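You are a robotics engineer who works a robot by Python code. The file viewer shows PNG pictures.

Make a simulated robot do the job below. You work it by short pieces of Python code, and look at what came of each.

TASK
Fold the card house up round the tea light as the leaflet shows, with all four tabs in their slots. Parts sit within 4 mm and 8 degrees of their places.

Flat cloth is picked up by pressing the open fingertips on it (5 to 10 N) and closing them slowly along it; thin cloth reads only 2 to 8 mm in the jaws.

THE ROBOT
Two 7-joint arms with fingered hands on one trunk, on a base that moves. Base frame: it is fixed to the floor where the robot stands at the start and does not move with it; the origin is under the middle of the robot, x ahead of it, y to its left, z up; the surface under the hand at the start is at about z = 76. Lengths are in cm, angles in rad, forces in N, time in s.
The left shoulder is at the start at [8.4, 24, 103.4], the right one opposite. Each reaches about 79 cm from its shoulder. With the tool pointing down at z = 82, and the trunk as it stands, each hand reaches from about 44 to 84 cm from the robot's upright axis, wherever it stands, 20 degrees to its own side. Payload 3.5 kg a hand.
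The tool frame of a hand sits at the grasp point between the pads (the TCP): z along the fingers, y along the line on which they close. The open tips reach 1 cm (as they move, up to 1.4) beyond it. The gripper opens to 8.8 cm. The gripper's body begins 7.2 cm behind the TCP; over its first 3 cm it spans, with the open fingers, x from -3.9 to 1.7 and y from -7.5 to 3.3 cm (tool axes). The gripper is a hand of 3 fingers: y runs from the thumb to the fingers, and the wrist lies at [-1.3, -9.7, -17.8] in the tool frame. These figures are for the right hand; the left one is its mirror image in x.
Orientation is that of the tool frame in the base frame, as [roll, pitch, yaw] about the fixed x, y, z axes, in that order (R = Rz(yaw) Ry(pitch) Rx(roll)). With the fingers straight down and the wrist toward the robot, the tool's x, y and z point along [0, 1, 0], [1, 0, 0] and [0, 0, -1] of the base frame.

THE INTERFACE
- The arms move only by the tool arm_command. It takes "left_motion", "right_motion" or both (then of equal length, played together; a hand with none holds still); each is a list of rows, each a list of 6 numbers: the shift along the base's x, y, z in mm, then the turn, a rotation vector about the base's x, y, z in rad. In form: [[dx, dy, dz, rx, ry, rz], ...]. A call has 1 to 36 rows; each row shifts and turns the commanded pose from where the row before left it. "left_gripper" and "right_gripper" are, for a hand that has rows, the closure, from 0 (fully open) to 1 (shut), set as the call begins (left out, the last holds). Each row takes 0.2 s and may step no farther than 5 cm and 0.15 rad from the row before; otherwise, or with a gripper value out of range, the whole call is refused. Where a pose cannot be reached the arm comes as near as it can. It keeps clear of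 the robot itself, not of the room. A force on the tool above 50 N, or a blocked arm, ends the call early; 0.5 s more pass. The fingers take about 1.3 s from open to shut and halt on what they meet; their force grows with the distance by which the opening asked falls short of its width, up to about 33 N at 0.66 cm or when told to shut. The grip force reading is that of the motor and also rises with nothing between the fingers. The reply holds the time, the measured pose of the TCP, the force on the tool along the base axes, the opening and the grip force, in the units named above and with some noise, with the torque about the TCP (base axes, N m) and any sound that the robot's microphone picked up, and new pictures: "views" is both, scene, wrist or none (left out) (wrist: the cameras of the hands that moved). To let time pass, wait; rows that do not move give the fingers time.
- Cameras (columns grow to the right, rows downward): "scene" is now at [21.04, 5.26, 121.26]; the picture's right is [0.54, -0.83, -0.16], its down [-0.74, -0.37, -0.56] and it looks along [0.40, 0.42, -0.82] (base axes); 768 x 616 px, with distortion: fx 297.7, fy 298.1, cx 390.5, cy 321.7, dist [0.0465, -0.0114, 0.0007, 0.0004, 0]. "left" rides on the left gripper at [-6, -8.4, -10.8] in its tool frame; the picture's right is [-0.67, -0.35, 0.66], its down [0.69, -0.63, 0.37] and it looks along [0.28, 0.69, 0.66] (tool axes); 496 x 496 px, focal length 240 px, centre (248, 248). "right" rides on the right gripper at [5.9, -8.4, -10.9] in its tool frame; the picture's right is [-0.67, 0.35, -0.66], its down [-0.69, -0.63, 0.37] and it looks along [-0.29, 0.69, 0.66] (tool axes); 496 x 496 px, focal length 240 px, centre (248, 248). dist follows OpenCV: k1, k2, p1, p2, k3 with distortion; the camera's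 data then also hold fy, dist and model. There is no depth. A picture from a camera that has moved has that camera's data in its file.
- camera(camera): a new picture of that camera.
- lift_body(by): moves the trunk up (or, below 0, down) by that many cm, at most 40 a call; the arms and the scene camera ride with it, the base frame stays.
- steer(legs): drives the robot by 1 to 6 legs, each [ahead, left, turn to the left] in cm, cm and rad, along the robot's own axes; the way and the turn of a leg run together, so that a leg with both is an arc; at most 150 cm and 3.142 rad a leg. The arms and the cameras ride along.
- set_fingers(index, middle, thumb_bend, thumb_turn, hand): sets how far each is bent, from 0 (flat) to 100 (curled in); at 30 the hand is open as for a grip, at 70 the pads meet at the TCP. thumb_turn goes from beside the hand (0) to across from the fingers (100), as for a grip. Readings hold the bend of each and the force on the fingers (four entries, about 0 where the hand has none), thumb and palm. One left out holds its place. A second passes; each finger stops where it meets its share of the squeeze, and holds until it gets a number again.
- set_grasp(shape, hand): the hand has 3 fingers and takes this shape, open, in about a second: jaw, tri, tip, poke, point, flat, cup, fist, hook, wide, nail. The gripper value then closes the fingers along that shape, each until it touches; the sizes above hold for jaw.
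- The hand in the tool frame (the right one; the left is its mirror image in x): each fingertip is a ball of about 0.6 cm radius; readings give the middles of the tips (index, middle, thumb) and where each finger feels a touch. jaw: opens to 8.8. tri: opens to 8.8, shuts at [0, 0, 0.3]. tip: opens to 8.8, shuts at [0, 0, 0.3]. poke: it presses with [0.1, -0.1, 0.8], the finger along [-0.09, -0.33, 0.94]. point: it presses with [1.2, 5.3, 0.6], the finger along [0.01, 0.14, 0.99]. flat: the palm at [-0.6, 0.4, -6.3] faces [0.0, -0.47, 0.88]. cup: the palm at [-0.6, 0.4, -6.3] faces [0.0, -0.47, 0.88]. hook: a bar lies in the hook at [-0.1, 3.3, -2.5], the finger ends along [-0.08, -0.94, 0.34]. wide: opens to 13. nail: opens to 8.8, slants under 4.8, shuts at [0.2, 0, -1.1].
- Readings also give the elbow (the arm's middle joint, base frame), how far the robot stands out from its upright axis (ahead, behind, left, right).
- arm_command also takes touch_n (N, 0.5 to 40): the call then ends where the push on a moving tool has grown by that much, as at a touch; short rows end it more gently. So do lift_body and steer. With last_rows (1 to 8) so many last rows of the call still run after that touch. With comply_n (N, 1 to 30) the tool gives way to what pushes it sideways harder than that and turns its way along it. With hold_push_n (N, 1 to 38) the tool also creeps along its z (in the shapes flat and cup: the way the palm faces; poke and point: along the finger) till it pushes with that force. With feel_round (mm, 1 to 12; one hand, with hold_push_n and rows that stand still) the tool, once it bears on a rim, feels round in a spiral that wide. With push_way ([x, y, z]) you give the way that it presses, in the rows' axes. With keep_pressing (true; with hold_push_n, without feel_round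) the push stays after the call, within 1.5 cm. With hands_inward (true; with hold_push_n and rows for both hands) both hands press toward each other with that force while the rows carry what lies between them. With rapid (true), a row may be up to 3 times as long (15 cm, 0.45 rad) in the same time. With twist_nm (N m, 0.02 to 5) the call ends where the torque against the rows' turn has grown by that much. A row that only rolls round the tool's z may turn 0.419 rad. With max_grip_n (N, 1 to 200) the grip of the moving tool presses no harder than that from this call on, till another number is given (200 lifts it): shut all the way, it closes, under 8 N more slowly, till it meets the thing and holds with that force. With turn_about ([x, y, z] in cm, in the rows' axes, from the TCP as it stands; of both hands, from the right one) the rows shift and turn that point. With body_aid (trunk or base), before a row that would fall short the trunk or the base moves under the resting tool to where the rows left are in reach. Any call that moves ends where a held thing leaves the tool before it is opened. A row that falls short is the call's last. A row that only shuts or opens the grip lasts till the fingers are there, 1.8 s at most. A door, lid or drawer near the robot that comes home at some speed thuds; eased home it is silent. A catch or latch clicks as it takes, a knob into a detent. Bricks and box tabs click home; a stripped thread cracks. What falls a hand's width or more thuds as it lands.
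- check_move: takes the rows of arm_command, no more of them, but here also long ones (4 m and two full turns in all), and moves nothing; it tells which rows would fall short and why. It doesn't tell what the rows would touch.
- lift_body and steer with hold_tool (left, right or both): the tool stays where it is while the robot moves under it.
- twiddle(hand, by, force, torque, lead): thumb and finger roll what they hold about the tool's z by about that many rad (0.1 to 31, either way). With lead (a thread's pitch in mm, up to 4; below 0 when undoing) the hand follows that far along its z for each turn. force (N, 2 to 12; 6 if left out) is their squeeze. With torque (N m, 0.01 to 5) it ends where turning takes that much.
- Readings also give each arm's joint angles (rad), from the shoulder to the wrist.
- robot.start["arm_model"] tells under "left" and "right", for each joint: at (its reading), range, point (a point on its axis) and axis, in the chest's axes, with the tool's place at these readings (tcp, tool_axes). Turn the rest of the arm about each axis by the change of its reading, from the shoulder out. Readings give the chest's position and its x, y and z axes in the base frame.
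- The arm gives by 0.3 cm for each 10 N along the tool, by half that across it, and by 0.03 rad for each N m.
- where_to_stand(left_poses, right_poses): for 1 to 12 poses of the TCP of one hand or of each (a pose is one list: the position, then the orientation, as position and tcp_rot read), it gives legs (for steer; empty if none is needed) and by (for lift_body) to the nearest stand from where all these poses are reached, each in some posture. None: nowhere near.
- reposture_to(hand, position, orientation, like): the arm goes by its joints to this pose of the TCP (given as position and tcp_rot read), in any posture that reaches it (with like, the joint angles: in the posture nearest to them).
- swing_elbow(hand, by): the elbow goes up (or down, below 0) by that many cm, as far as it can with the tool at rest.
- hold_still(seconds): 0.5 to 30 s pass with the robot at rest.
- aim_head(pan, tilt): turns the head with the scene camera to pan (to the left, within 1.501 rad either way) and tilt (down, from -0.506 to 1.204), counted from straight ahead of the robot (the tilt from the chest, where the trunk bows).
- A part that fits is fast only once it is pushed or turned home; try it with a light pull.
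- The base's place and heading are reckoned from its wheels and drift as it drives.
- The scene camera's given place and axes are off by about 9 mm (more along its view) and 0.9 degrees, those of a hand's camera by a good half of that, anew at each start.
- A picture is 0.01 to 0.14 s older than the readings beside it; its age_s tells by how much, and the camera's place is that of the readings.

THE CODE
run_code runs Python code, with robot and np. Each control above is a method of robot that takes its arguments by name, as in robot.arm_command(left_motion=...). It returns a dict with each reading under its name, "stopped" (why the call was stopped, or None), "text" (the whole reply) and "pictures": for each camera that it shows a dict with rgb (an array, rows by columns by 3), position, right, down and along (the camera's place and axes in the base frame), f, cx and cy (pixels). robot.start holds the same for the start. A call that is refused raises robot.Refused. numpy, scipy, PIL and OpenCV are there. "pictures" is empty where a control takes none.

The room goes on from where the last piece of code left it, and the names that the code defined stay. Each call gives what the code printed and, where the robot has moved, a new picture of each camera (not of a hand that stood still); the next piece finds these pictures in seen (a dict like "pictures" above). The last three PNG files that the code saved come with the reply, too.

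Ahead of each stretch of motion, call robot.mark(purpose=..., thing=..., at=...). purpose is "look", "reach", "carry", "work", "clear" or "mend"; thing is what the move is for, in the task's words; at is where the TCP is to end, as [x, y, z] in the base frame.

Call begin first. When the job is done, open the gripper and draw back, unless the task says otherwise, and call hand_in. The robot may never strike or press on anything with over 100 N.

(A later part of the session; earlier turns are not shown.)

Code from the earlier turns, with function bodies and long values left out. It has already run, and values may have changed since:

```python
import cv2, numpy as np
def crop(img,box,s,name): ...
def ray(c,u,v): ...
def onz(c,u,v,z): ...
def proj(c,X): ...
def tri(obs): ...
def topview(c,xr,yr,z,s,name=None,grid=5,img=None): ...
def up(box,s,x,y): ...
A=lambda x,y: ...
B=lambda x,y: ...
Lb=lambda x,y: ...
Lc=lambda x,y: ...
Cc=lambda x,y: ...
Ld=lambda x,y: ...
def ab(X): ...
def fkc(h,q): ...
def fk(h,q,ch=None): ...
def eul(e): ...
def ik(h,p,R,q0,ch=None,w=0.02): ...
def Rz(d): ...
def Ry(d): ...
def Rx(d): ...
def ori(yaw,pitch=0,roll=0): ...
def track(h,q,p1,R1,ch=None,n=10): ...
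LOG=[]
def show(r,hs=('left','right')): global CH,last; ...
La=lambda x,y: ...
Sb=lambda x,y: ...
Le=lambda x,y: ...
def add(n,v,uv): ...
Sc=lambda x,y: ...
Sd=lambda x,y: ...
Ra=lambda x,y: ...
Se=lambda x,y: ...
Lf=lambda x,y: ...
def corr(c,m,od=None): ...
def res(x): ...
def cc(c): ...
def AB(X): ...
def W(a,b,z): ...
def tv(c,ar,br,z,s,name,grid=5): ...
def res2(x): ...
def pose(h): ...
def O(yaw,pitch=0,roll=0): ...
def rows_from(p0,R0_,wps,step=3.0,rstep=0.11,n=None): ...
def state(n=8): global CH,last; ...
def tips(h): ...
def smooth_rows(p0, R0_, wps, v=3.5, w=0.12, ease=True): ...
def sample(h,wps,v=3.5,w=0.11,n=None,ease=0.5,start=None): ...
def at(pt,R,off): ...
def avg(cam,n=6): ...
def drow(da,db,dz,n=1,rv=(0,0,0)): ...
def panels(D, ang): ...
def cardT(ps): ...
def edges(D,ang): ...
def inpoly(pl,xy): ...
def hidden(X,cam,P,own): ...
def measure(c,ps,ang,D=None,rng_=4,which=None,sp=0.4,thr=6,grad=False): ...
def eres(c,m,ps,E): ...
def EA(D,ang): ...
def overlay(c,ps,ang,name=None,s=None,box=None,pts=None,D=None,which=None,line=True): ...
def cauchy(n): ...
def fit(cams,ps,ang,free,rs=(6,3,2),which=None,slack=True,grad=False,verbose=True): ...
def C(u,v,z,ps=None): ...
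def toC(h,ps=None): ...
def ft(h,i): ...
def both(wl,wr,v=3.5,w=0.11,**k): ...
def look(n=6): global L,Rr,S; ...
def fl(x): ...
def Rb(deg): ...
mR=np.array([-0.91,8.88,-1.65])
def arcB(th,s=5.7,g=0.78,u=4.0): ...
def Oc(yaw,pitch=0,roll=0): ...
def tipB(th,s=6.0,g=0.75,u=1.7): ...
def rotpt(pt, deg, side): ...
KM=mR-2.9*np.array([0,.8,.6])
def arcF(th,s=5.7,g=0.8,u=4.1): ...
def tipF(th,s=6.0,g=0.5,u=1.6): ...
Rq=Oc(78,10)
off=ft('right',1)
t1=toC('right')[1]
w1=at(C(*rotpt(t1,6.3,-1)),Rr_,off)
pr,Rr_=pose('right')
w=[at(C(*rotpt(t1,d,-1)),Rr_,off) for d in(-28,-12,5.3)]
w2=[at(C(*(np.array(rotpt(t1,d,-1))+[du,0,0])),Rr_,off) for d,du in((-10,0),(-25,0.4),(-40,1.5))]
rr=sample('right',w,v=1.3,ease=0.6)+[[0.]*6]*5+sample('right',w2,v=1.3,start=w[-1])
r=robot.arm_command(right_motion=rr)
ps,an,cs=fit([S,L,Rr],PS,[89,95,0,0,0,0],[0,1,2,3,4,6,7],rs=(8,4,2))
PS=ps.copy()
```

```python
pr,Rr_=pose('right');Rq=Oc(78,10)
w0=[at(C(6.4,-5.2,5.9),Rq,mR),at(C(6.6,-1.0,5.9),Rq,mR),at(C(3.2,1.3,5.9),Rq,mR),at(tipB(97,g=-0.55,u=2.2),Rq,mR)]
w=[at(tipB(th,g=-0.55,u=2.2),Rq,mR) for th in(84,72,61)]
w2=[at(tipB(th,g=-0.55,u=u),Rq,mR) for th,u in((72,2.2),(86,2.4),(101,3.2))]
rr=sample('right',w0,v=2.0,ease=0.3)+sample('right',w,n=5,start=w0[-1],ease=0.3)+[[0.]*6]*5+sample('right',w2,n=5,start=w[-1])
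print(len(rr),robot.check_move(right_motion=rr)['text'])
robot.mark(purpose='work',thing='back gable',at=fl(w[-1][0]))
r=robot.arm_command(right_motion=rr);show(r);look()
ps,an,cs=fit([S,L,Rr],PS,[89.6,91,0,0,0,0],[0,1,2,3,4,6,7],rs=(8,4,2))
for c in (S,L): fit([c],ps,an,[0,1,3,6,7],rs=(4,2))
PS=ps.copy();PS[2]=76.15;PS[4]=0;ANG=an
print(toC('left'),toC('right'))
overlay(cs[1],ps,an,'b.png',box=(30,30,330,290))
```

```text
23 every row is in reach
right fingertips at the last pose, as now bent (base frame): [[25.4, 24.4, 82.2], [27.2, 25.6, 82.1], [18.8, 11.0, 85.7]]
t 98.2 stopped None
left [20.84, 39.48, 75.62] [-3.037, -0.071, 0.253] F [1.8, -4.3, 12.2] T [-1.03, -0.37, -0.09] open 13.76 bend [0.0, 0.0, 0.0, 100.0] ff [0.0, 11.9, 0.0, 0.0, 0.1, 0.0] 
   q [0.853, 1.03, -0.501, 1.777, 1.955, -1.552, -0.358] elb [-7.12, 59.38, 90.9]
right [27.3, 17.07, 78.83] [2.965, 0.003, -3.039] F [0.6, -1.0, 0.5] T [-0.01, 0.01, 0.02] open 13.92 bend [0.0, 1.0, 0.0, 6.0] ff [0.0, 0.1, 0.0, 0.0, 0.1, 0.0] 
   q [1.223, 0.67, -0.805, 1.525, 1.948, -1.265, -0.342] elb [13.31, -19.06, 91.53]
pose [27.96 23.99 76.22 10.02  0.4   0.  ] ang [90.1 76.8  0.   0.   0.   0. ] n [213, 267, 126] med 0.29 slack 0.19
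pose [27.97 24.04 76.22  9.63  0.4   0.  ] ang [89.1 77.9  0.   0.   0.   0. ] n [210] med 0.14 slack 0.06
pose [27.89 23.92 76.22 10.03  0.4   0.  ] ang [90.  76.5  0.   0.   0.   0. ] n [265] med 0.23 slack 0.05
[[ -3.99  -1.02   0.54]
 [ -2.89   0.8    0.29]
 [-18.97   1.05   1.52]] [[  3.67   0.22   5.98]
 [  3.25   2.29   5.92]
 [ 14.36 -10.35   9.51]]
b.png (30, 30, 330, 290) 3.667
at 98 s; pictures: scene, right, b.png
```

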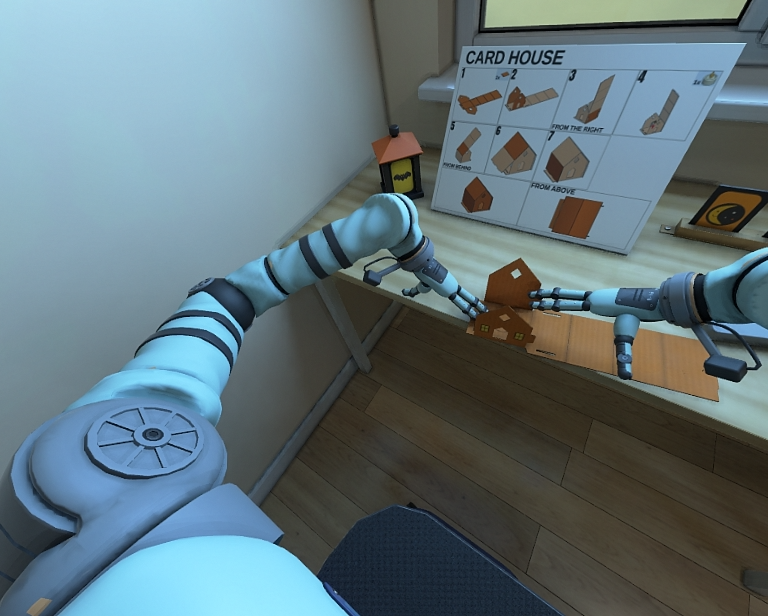

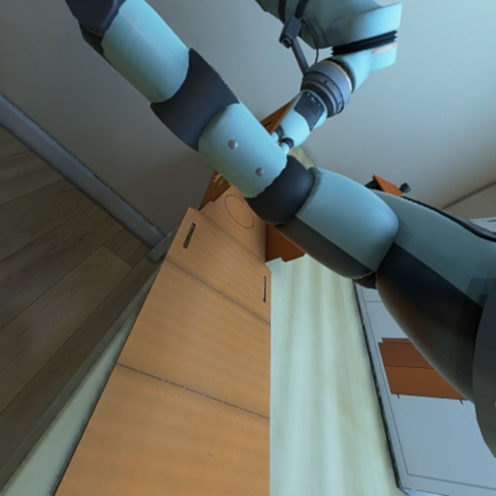

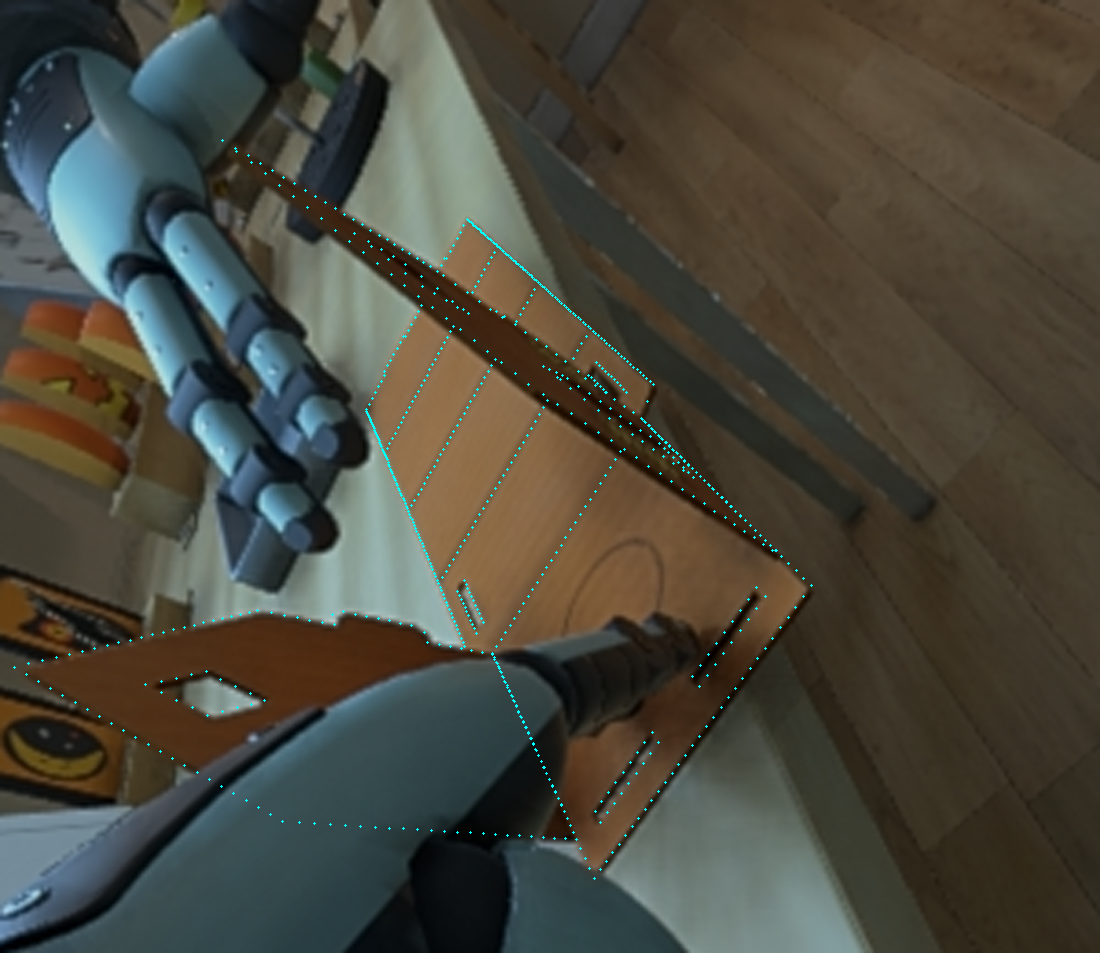

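```python
pr,Rr_=pose('right');Rq=Oc(84,10);iR=np.mean([x['right_fingertips'][0] for x in LOG[-8:]],0);print(iR)
w0=[at(C(6.8,0.8,5.9),Oc(79,10),iR),at(C(7.2,4.5,5.8),Oc(82,10),iR),at(C(6.2,7.0,5.7),Rq,iR),at(tipB(72,g=0.5,u=3.2),Rq,iR)]
w=[at(tipB(th,g=0.5,u=u),Rq,iR) for th,u in((82,2.0),(96,1.7),(110,1.7),(123,1.7))]
w2=[at(tipB(th,g=0.5,u=u),Rq,iR) for th,u in((110,1.7),(95,2.0),(80,3.0))]
rr=sample('right',w0,v=2.2,ease=0.3)+sample('right',w,n=7,start=w0[-1],ease=0.3)+[[0.]*6]*3+sample('right',w2,n=5,start=w[-1])
print(len(rr),robot.check_move(right_motion=rr)['text'])
robot.mark(purpose='mend',thing='back gable',at=fl(w[-1][0]))
r=robot.arm_command(right_motion=rr);show(r);look()
ps,an,cs=fit([S,L,Rr],PS,[89.6,89,0,0,0,0],[0,1,2,3,4,6,7],rs=(8,4,2))
for c in (S,L,Rr): fit([c],ps,an,[0,1,3,6,7],rs=(4,2))
PS=ps.copy();PS[2]=76.15;PS[4]=0;ANG=an
print(toC('left'),toC('right'))
overlay(cs[1],ps,an,'b.png',box=(30,30,330,290))
```

```text
[ 1.01    7.9775 -1.945 ]
22 every row is in reach
right fingertips at the last pose, as now bent (base frame): [[30.2, 26.8, 82.0], [31.9, 28.1, 81.9], [25.3, 12.6, 85.5]]
t 103.2 stopped None
left [20.7, 39.73, 75.47] [-3.027, -0.066, 0.251] F [-0.8, -0.5, 11.0] T [-0.93, -0.21, -0.1] open 13.81 bend [0.0, 0.0, 0.0, 100.0] ff [8.7, 2.5, 0.0, 0.0, 0.0, 0.1] 
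   q [0.859, 1.028, -0.51, 1.77, 1.951, -1.559, -0.354] elb [-7.09, 59.36, 90.94]
right [32.79, 19.75, 78.84] [2.975, 0.002, -2.922] F [-0.3, 0.3, 1.3] T [-0.04, 0.0, 0.01] open 13.92 bend [0.0, 1.0, 0.0, 6.0] ff [0.0, 0.0, 0.0, 0.0, 0.0, 0.0] 
   q [1.381, 0.468, -0.768, 1.037, 2.119, -1.452, -0.632] elb [15.44, -11.69, 93.39]
pose [28.1  23.85 76.3   9.83  0.23  0.  ] ang [90.  89.1  0.   0.   0.   0. ] n [241, 260, 139] med 0.33 slack 0.21
pose [28.02 23.91 76.3   9.55  0.23  0.  ] ang [89.  89.9  0.   0.   0.   0. ] n [238] med 0.29 slack 0.12
pose [27.97 23.8  76.3   9.88  0.23  0.  ] ang [89.9 89.   0.   0.   0.   0. ] n [261] med 0.22 slack 0.03
pose [28.29 23.77 76.3   9.77  0.23  0.  ] ang [90.5 89.2  0.   0.   0.   0. ] n [140] med 0.34 slack 0.09
[[ -4.22  -1.15   0.47]
 [ -2.85   0.59   0.39]
 [-19.39   0.85   1.44]] [[ 2.64  5.3   5.92]
 [ 1.97  7.31  5.84]
 [14.48 -3.9   9.58]]
b.png (30, 30, 330, 290) 3.667
at 103 s; pictures: scene, right, b.png
```

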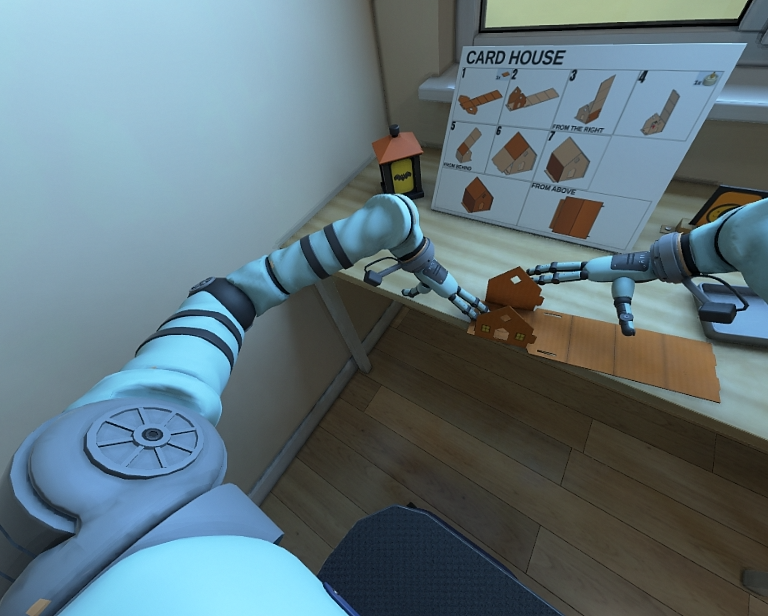

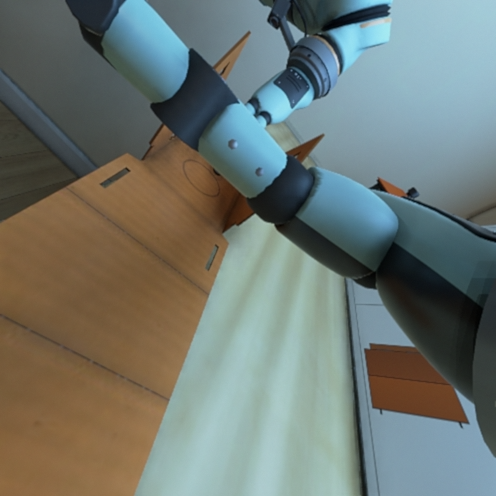

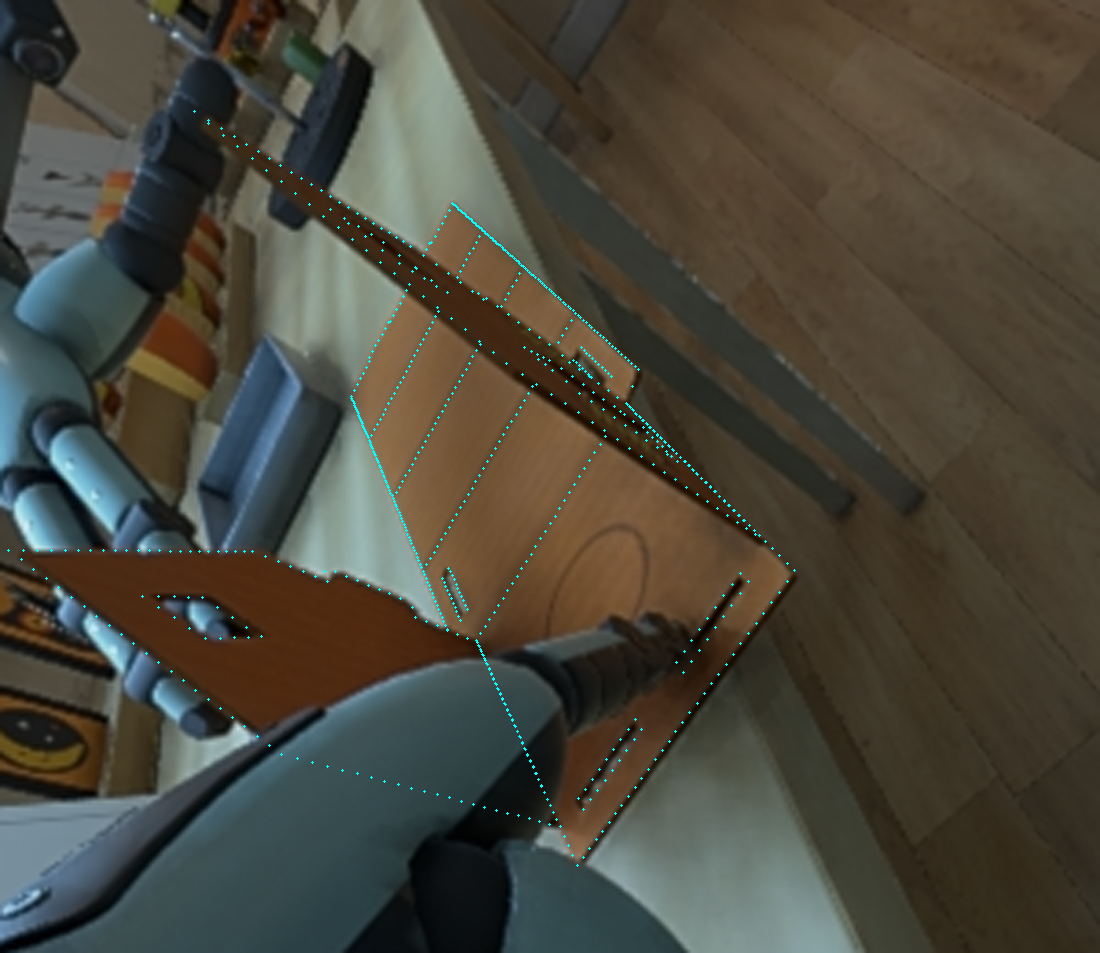

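```python
Rq=Oc(66,0)
w=[at(C(7,7.3,5.6),Oc(80,7),mR),at(C(14,6.6,2.2),Rq,mR),at(C(15,6.1,1.0),Rq,mR)]
rr=sample('right',w,v=2.3);print(len(rr),robot.check_move(right_motion=rr)['text'])
robot.mark(purpose='reach',thing='card house strip',at=fl(w[-1][0]))
r=robot.arm_command(right_motion=rr);show(r,('right',));print(toC('right'))
r=robot.arm_command(right_motion=drow(0,0,-1.2,5),touch_n=1.5);show(r);print(toC('right'),r.get('right_touch'))
look();overlay(S,PS,ANG,'a.png',box=(500,250,768,430),line=False)
```

```text
8 every row is in reach
right fingertips at the last pose, as now bent (base frame): [[32.9, 14.6, 77.3], [34.8, 15.3, 77.1], [23.8, 3.5, 83.0]]
t 105.3 stopped None
right [33.17, 6.6, 75.39] [3.138, -0.002, 3.05] F [0.6, 0.1, -0.9] T [0.07, 0.03, 0.0] open 13.92 bend [0.0, 1.0, 0.0, 6.0] ff [0.1, 0.0, 0.0, 0.0, 0.0, 0.0] 
   q [1.196, 0.829, -0.819, 1.433, 1.934, -1.304, -0.323] elb [12.83, -23.45, 92.77]
[[15.14  4.05  1.2 ]
 [15.14  6.16  0.98]
 [22.9  -8.01  6.91]]
t 106.8 stopped stopped in row 5 (right hand): the force on the tool changed by as much as was asked; the commanded pose now lies on the row's line, as far along as the tool got
left [20.72, 39.58, 75.7] [-3.039, -0.072, 0.256] F [1.1, -2.6, 10.8] T [-0.91, -0.34, 0.05] open 13.76 bend [0.0, 0.0, 0.0, 100.0] ff [0.0, 11.1, 0.1, 0.0, 0.0, 0.0] 
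   q [0.855, 1.033, -0.501, 1.778, 1.955, -1.552, -0.354] elb [-7.03, 59.28, 91.03]
right [33.18, 6.53, 74.79] [3.136, -0.002, 3.05] F [-0.6, -0.5, 0.7] T [0.07, -0.01, 0.05] open 13.92 bend [0.0, 0.0, 0.0, 6.0] ff [0.2, 0.5, 0.0, 0.1, 0.1, 0.0] 
   q [1.185, 0.82, -0.819, 1.424, 1.925, -1.295, -0.337] elb [12.57, -23.29, 92.57]
[[15.21  4.04  0.62]
 [15.21  6.14  0.4 ]
 [22.98 -8.03  6.31]] [None, [-0.93, 8.91, -1.17], None]
a.png (500, 250, 768, 430) 4.104
at 107 s; pictures: scene, right, a.png
```

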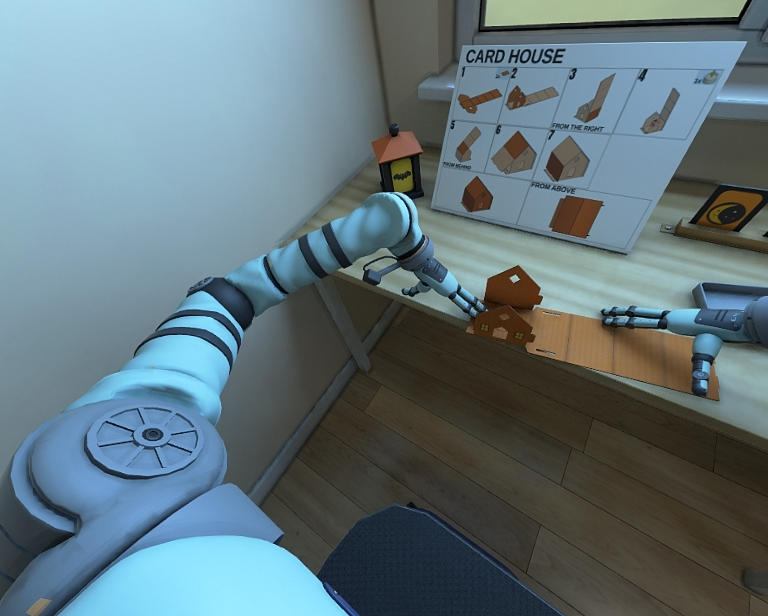

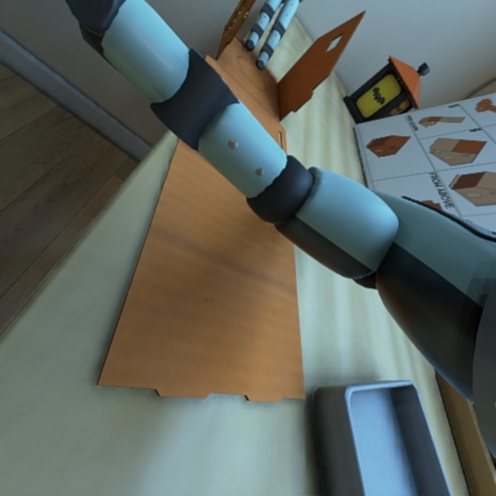

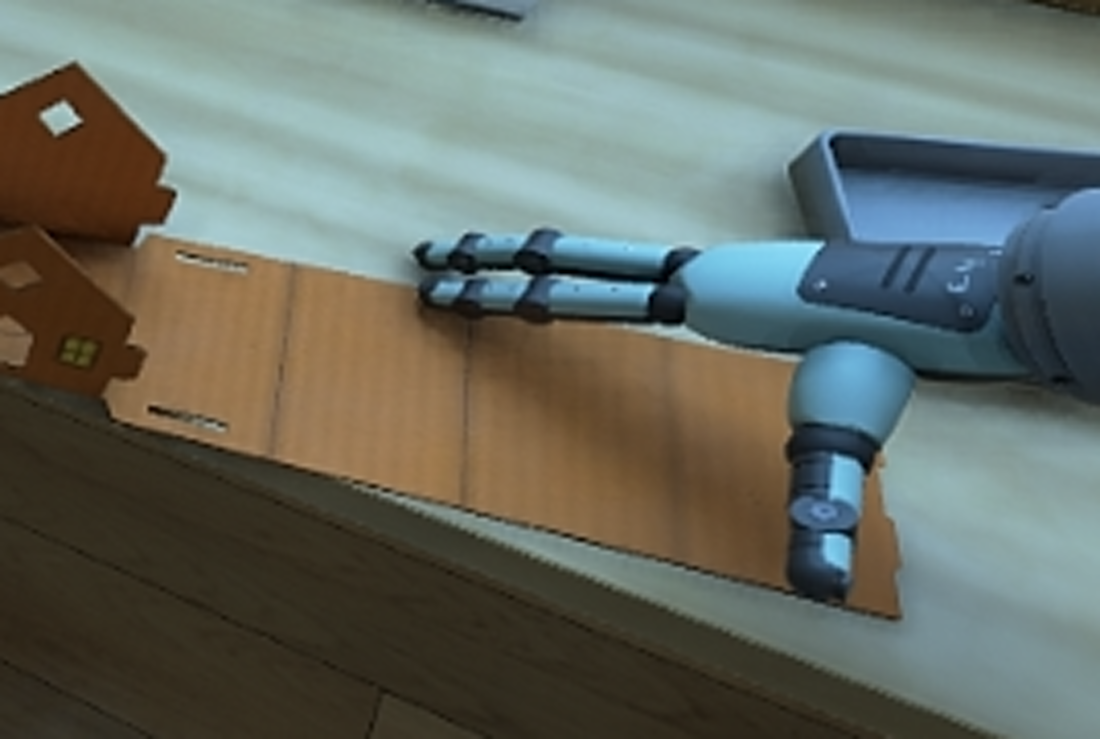

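```python
d=np.array(C(-0.3,-4.0,0))-np.array(C(0,0,0))
robot.mark(purpose='work',thing='card house strip',at=fl(pose('right')[0]+W(*d)))
r=robot.arm_command(right_motion=[[0.]*6]*2+drow(d[0],d[1],0,9),hold_push_n=3.5,push_way=[0,0,-1]);show(r);look()
for y0 in (1,5,9): ps,an,cs=fit([S,L,Rr],[PS[0]-0.06*(9.8-y0),PS[1],76.25,y0,0,0],ANG,[0,1,2,3,4,6,7],rs=(10,5,2))
```

```text
t 109.5 stopped None
left [20.67, 39.62, 75.75] [-3.038, -0.072, 0.252] F [-0.6, -1.1, 11.2] T [-0.98, -0.35, -0.08] open 13.72 bend [0.0, 0.0, 0.0, 100.0] ff [0.1, 11.5, 0.0, 0.0, 0.0, 0.1] 
   q [0.855, 1.037, -0.499, 1.778, 1.962, -1.553, -0.358] elb [-7.24, 59.67, 91.11]
right [29.31, 5.58, 74.6] [3.133, -0.001, 3.045] F [1.1, -0.7, 2.3] T [0.26, -0.02, -0.12] open 13.96 bend [0.0, 0.0, 0.0, 6.0] ff [0.5, 2.6, 0.1, 0.0, 0.1, 0.0] 
   q [1.103, 0.908, -0.815, 1.627, 1.871, -1.243, -0.248] elb [11.02, -26.4, 92.06]
pose [27.48 24.29 76.17  1.66  0.13  0.  ] ang [89.6 88.9  0.   0.   0.   0. ] n [212, 250, 188] med 0.38 slack 0.16
pose [27.48 24.27 76.17  1.67  0.14  0.  ] ang [89.6 89.   0.   0.   0.   0. ] n [212, 250, 188] med 0.39 slack 0.16
pose [27.49 24.26 76.15  1.75  0.19  0.  ] ang [90.1 88.9  0.   0.   0.   0. ] n [212, 229, 183] med 0.37 slack 0.15
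at 109 s; pictures: scene, right
```

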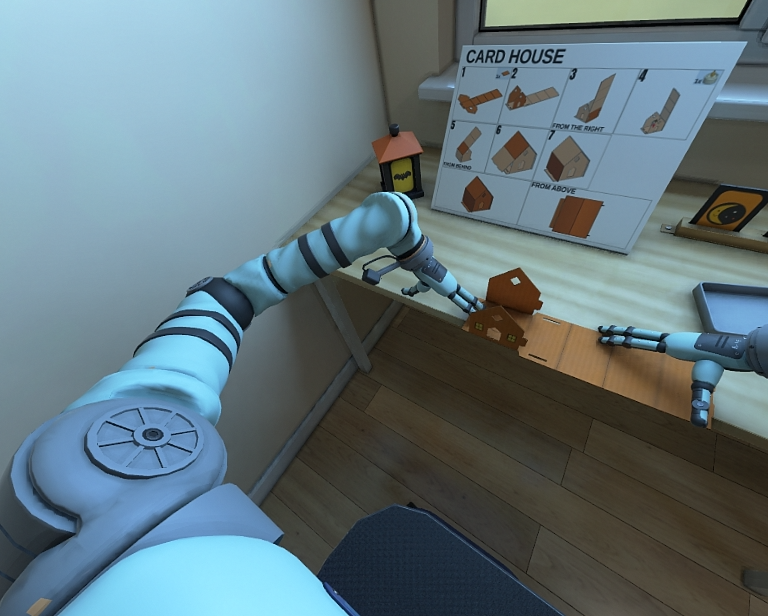

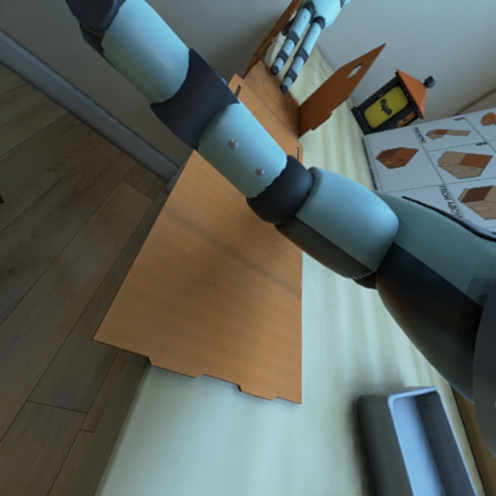

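```python
PS=np.array([27.48,24.27,76.15,1.7,0,0]);ANG=an
pr,Rr_=pose('right');Rq=Oc(40,8)
w=[(pr+[0,0,1.4],Rr_),at(C(14,-2,2.4),Oc(58,5),mR),at(C(12.2,-6.6,1.2),Oc(46,8),mR),at(C(11.2,-7.2,-1.6),Rq,mR),at(C(10.3,-5.6,-2.6),Rq,mR),at(C(9.6,-3.6,-2.6),Rq,mR)]
rr=sample('right',w,v=2.2);print(len(rr),robot.check_move(right_motion=rr)['text'])
robot.mark(purpose='reach',thing='side wall',at=fl(w[-1][0]))
r=robot.arm_command(right_motion=rr);show(r);look()
ps,an,cs=fit([S,L,Rr],PS,ANG,[0,1,2,3,4,6,7,8],rs=(6,3,2));print(toC('left'),toC('right'))
overlay(cs[0],ps,an,'a.png',box=(450,250,720,440),line=False)
```

```text
15 every row is in reach
right fingertips at the last pose, as now bent (base frame): [[19.7, 18.6, 73.7], [21.9, 18.0, 73.6], [5.4, 14.0, 77.5]]
t 112.9 stopped None
left [20.71, 39.59, 75.72] [-3.036, -0.072, 0.251] F [-0.4, -0.9, 11.9] T [-1.01, -0.36, -0.04] open 13.72 bend [0.0, 0.0, 0.0, 100.0] ff [0.1, 11.5, 0.0, 0.1, 0.0, 0.0] 
   q [0.857, 1.035, -0.503, 1.777, 1.96, -1.553, -0.358] elb [-7.12, 59.45, 91.16]
right [15.56, 12.11, 70.48] [3.007, 0.001, 2.452] F [0.0, -0.4, 0.7] T [0.0, 0.02, 0.02] open 13.92 bend [0.0, 0.0, 0.0, 6.0] ff [0.0, 0.1, 0.0, 0.0, 0.0, 0.0] 
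   q [0.731, 0.735, -0.887, 2.232, 0.763, -1.358, 1.007] elb [3.59, -25.74, 82.16]
pose [27.44 24.36 76.22  1.7  -0.34  0.  ] ang [89.2 89.4  0.1  0.   0.   0. ] n [244, 270, 133] med 0.4 slack 0.16
[[ -3.55  -1.27   0.72]
 [ -2.91   0.68   0.39]
 [-18.75  -1.33   1.62]] [[  8.62  -5.45  -2.69]
 [  9.43  -3.6   -2.95]
 [ 10.59 -20.31   1.39]]
a.png (450, 250, 720, 440) 4.074
at 113 s; pictures: scene, right, a.png
```

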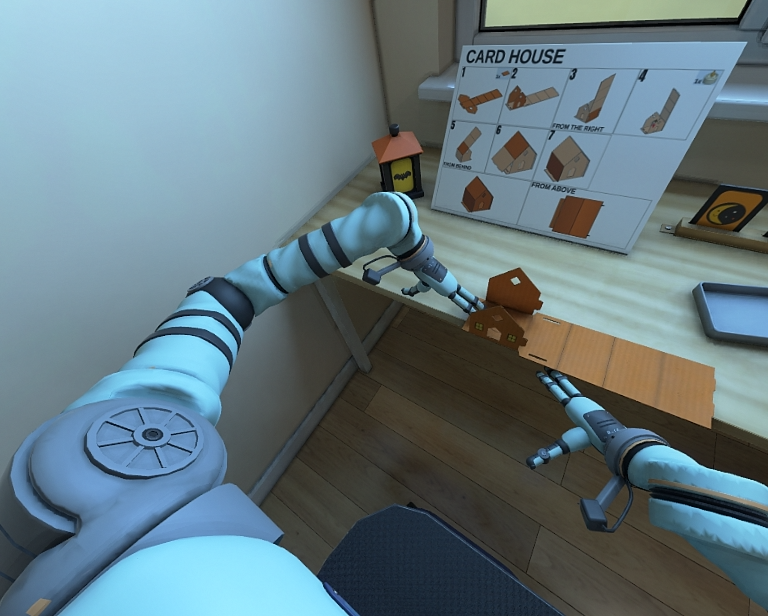

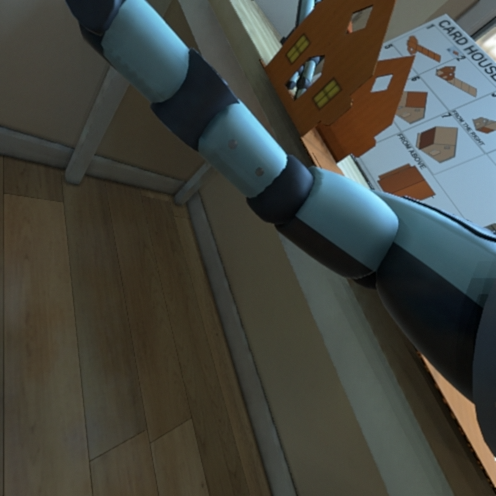

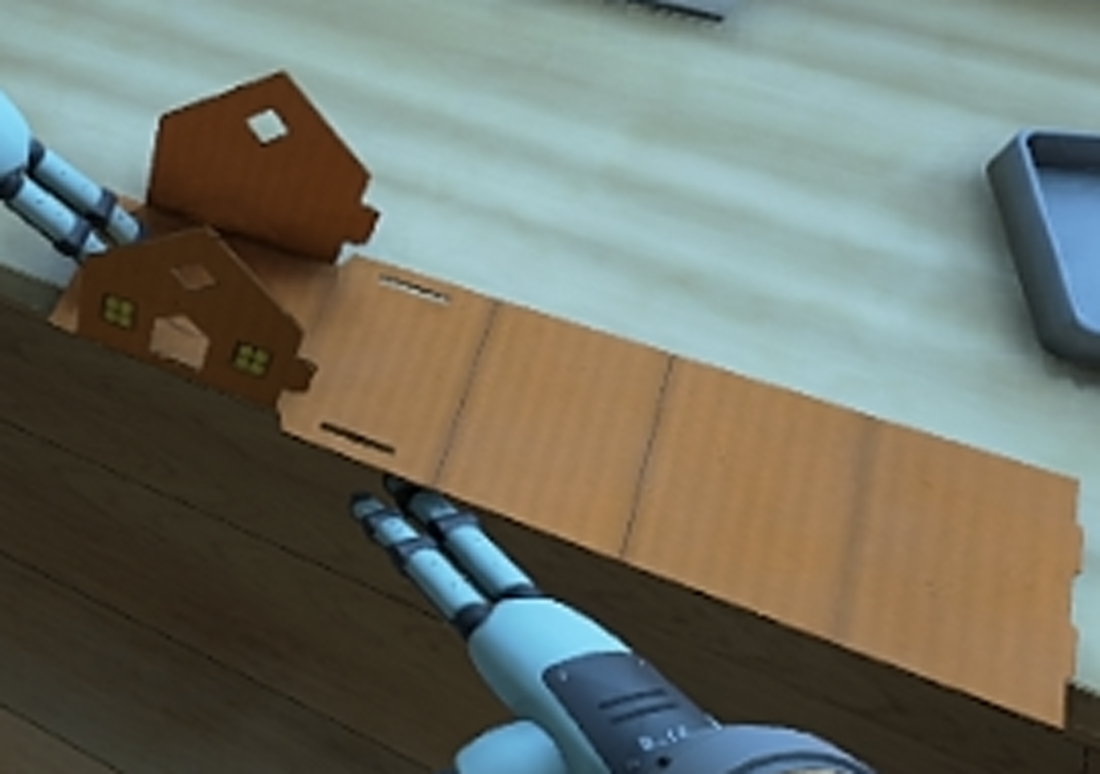

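```python
robot.mark(purpose='work',thing='side wall',at=fl(at(C(8.9,-3.2,1.2),Rq,mR)[0]))
r=robot.arm_command(left_motion=[[0.]*6]*2,hold_push_n=15,push_way=[0,0,-1],keep_pressing=True)
mR=np.mean([x['right_fingertips'][1] for x in LOG[-3:]],0);iR=np.mean([x['right_fingertips'][0] for x in LOG[-3:]],0);print(mR,iR)
w=[at(C(9.0,-3.5,-1.0),Rq,mR),at(C(8.9,-3.4,0.7),Rq,mR),at(C(8.9,-3.0,1.4),Rq,mR)]
r=robot.arm_command(right_motion=sample('right',w,v=0.9));show(r);look()
for a0 in(22,32): ps,an,cs=fit([S,L,Rr],PS,[89.5,89.3,a0,0,0,0],[0,1,2,3,4,5,6,7,8,9,10,11],rs=(12,6,3,2))
print(toC('left'),toC('right'),r.get('right_touch'))
overlay(cs[0],ps,an,'a.png')
```

```text
[-0.96        8.93333333 -1.69666667] [ 0.99        8.03666667 -1.99333333]
t 115.7 stopped None
left [20.74, 39.64, 75.37] [-3.039, -0.071, 0.256] F [-0.2, 2.0, 15.0] T [-1.28, -0.42, 0.02] open 13.81 bend [0.0, 0.0, 0.0, 100.0] ff [2.6, 11.9, 0.2, 0.1, 0.0, 0.0] 
   q [0.85, 1.031, -0.501, 1.772, 1.955, -1.548, -0.365] elb [-7.17, 59.48, 90.97]
right [15.82, 12.61, 74.63] [3.001, 0.004, 2.443] F [1.0, -0.6, -1.3] T [0.02, 0.02, 0.02] open 13.91 bend [0.0, 0.0, 0.0, 6.0] ff [0.2, 0.6, 0.1, 0.1, 0.0, 0.0] 
   q [0.808, 0.728, -0.841, 2.297, 0.883, -1.504, 1.091] elb [5.5, -24.93, 83.54]
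pose [27.48 24.33 76.07  2.89  0.03 -0.57] ang [ 89.1  88.9  33.6  -1.5   1.3 -11.6] n [223, 215, 78] med 0.39 slack 0.1
pose [27.47 24.33 76.06  2.84  0.11 -0.61] ang [89.2 88.8 33.9 -1.2 -0.4  2. ] n [244, 229, 78] med 0.38 slack 0.11
[[ -3.6   -1.19   0.4 ]
 [ -2.74   0.79   0.27]
 [-18.8   -1.32   1.25]] [[  8.14  -5.07   1.61]
 [  9.05  -3.23   1.25]
 [ 10.07 -19.98   5.49]] [None, [-0.72, 7.5, -3.8], None]
a.png (446, 251, 768, 384) 3.416
at 116 s; pictures: scene, right, a.png
```

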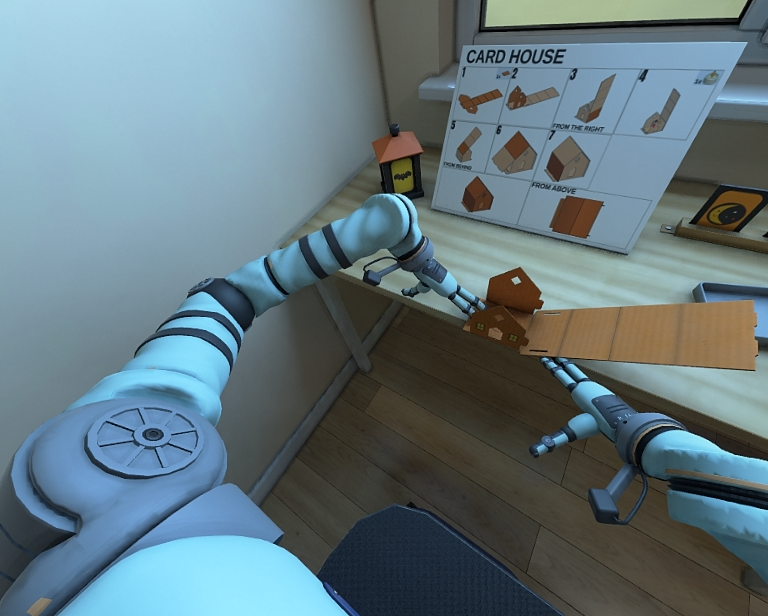

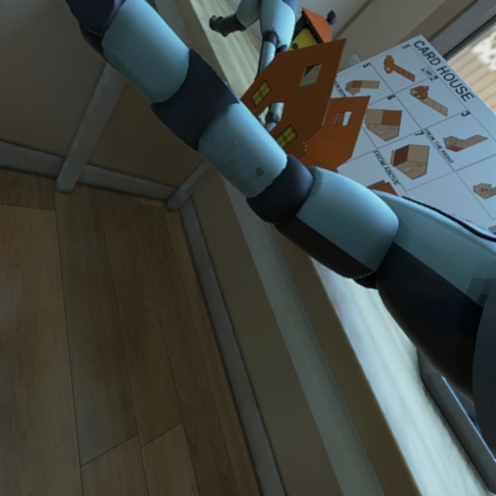

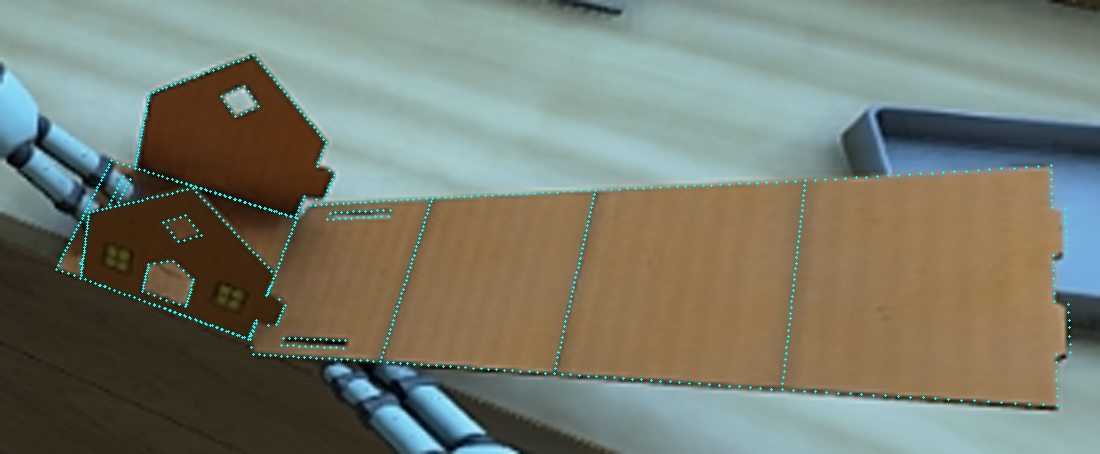

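```python
PS=np.array([27.47,24.33,76.15,2.8,0,0])
def tipW(al,r=4.9,g=0.62,v=-2.0):
    t=np.radians(al);return C(4.33+r*np.cos(t)+g*np.sin(t),v,r*np.sin(t)-g*np.cos(t))
w=[at(C(8.2,-4.0,2.2),Oc(42,8),iR),at(C(7.9,-3.2,3.3),Oc(47,8),iR),at(tipW(64,v=-2.2),Oc(55,8),iR)]
rr=sample('right',w,v=0.8,w=0.06);print(len(rr),robot.check_move(right_motion=rr)['text'])
robot.mark(purpose='work',thing='side wall',at=fl(w[-1][0]))
r=robot.arm_command(right_motion=rr);show(r);look()
for a0 in(60,66): ps,an,cs=fit([S,L,Rr],PS,[89.5,89.3,a0,-1,0,0],[0,1,2,3,4,5,6,7,8,9,10,11],rs=(12,6,3,2))
print(toC('left'),toC('right'),r.get('right_touch'))
overlay(cs[0],ps,an,'a.png');overlay(cs[1],ps,an,'b.png',box=(30,0,300,280),line=False)
```

```text
9 every row is in reach
right fingertips at the last pose, as now bent (base frame): [[22.9, 20.9, 80.3], [25.0, 20.9, 80.0], [10.5, 12.5, 84.2]]
t 118.0 stopped None
left [20.73, 39.6, 75.42] [-3.048, -0.072, 0.258] F [-0.8, 0.3, 15.4] T [-1.36, -0.49, 0.02] open 13.77 bend [0.0, 0.0, 0.0, 100.0] ff [0.8, 14.9, 0.0, 0.0, 0.1, 0.1] 
   q [0.845, 1.031, -0.494, 1.773, 1.957, -1.541, -0.37] elb [-7.41, 59.26, 91.0]
right [20.79, 13.49, 77.12] [2.997, -0.003, 2.726] F [-0.1, -0.8, -0.5] T [0.0, -0.01, 0.01] open 13.92 bend [1.0, 0.0, 0.0, 6.0] ff [0.8, 0.0, 0.0, 0.1, 0.0, 0.1] 
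   q [0.984, 0.817, -0.803, 2.089, 1.239, -1.222, 0.604] elb [9.14, -25.32, 88.3]
pose [27.53 24.16 76.16  3.17  0.3  -0.38] ang [ 89.6  88.6  67.8  -0.4  -0.3 -20.7] n [201, 178, 69] med 0.37 slack 0.12
pose [27.53 24.17 76.15  3.18  0.36 -0.51] ang [89.6 88.5 67.8 -0.1 -0.8  0.8] n [233, 178, 68] med 0.37 slack 0.12
[[ -3.53  -1.     0.4 ]
 [ -2.68   0.83   0.2 ]
 [-18.74  -0.98   1.24]] [[  7.03  -1.91   3.99]
 [  7.34   0.07   3.77]
 [ 12.73 -15.81   8.02]] [[1.25, 8.63, -1.78], None, None]
a.png (447, 196, 699, 368) 4.365
b.png (30, 0, 300, 280) 3.571
at 118 s; pictures: scene, right, a.png, b.png
```

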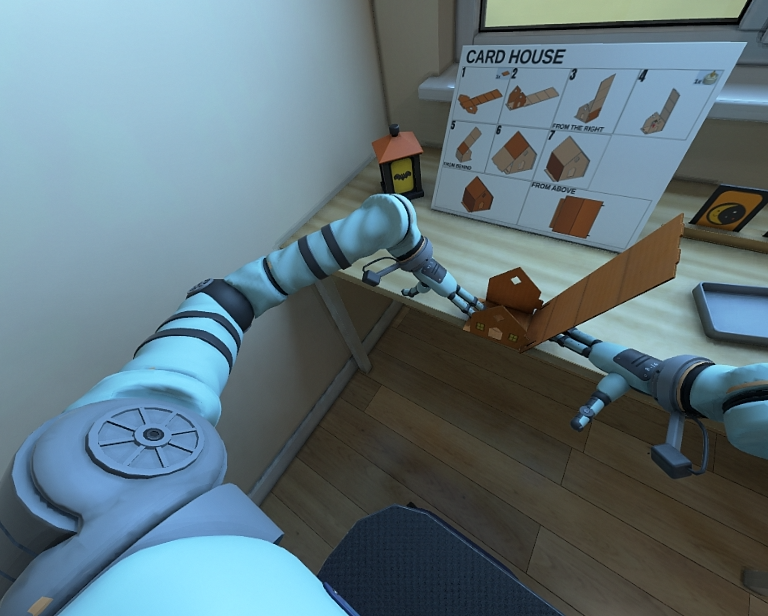

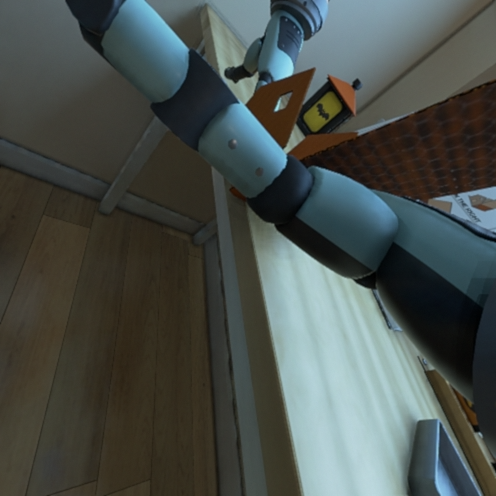

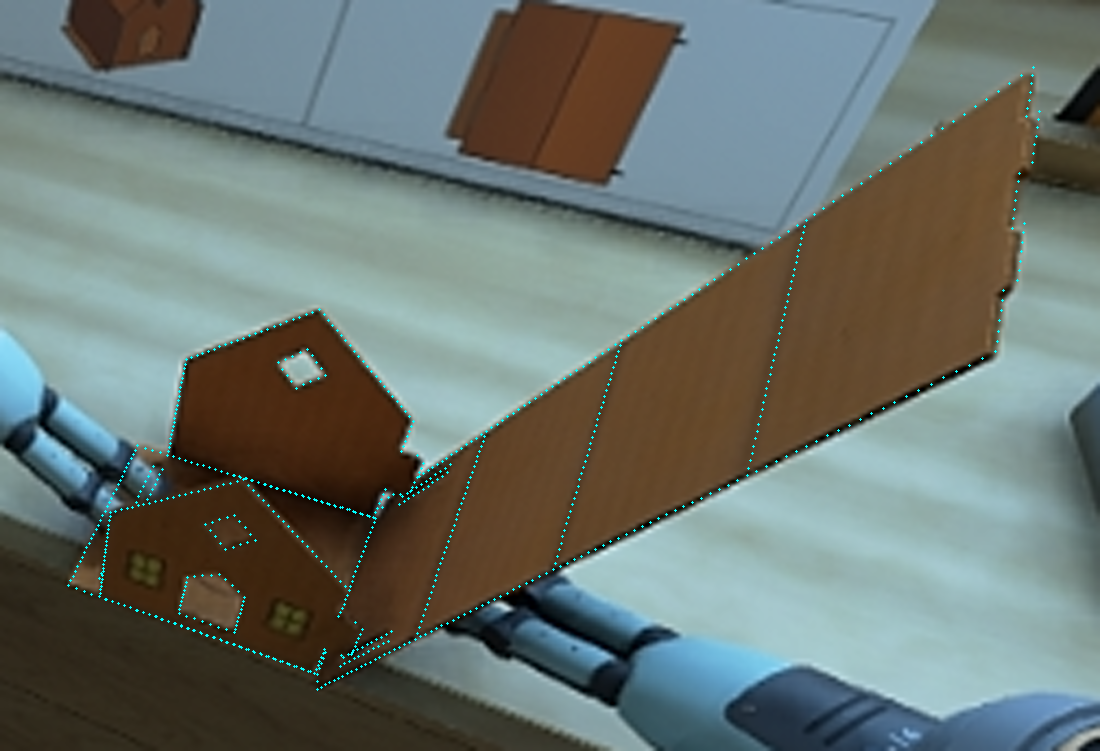

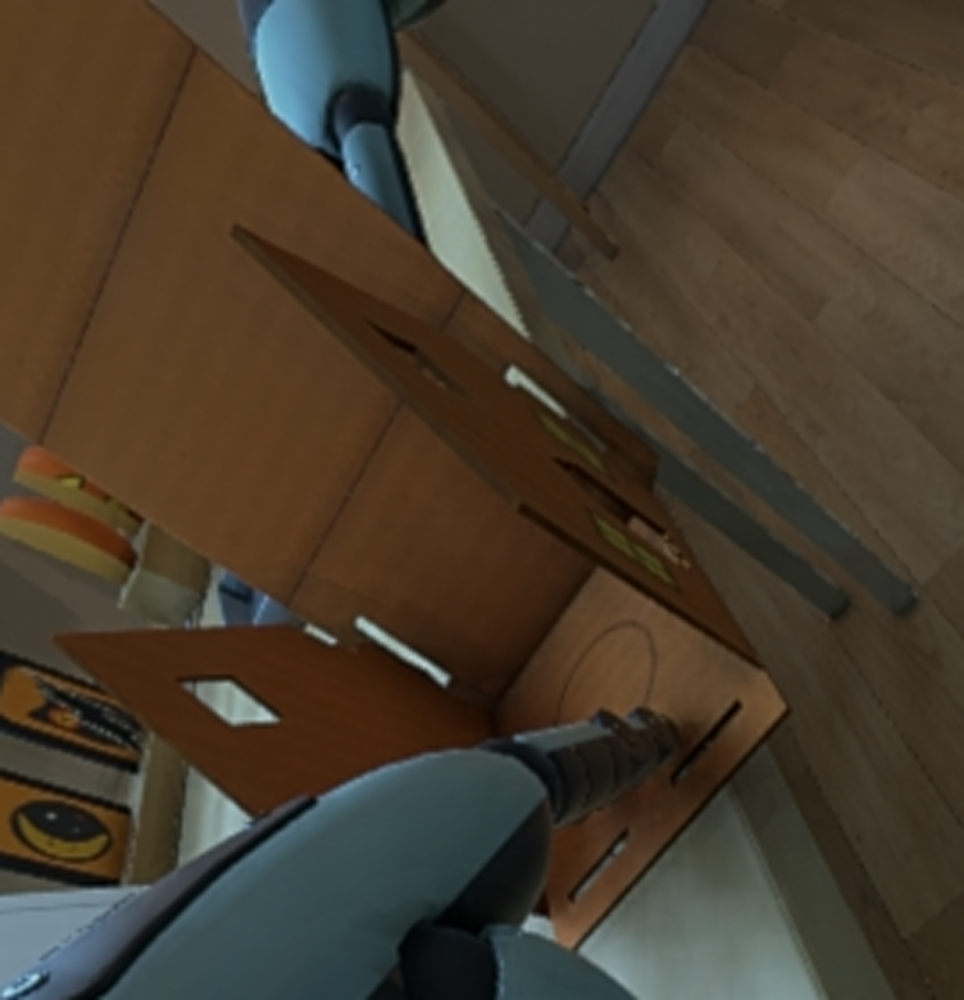

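```python
PS=np.array([27.53,24.17,76.15,3.1,0,0])
pr,Rr_=pose('right');off=ft('right',0)
w=[at(tipW(76,4.6,0.95,-1.9),Rr_,off),at(tipW(84,4.5,0.95,-1.9),Rr_,off)]
robot.mark(purpose='work',thing='side wall',at=fl(w[-1][0]))
r=robot.arm_command(right_motion=sample('right',w,n=7,ease=0),touch_n=3.0);show(r);print([l for l in r['text'].split('\n') if 'sound' in l or 'hear' in l or 'click' in l]);look()
ps,an,cs=fit([S,L,Rr],PS,[89.5,89.3,83,0,0,0],[0,1,2,3,4,5,6,7,8,9,10,11],rs=(12,6,3,2))
print(toC('left'),toC('right'),r.get('right_touch'))
overlay(cs[0],ps,an,'a.png',box=(450,240,610,370),line=False);overlay(cs[1],ps,an,'b.png',box=(70,50,260,240),line=False)
```

```text
t 119.9 stopped None
left [20.74, 39.59, 75.58] [-3.049, -0.072, 0.257] F [1.2, -0.3, 15.0] T [-1.36, -0.5, 0.05] open 13.76 bend [0.0, 0.0, 0.0, 100.0] ff [0.0, 15.8, 0.0, 0.1, 0.0, 0.1] 
   q [0.846, 1.031, -0.494, 1.773, 1.957, -1.541, -0.368] elb [-7.55, 59.61, 90.93]
right [20.52, 14.56, 77.55] [2.997, -0.003, 2.726] F [-0.3, -0.3, 0.0] T [0.02, 0.03, -0.03] open 13.91 bend [1.0, 0.0, 0.0, 6.0] ff [0.7, 0.1, 0.1, 0.1, 0.1, 0.1] 
   q [1.012, 0.789, -0.815, 2.082, 1.234, -1.248, 0.639] elb [9.53, -24.87, 88.2]
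[]
pose [27.5  24.16 76.28  3.04  0.27 -0.18] ang [89.4 88.7 81.8  0.4 -1.   0.5] n [223, 165, 55] med 0.41 slack 0.07
[[ -3.63  -1.19   0.7 ]
 [ -2.98   0.85   0.36]
 [-18.9   -0.92   1.39]] [[  5.75  -2.04   4.42]
 [  6.08  -0.07   4.2 ]
 [ 11.38 -15.98   8.45]] [[1.3, 8.65, -1.91], None, None]
a.png (450, 240, 610, 370) 6.875
b.png (70, 50, 260, 240) 5.263
at 120 s; pictures: scene, right, a.png, b.png
```

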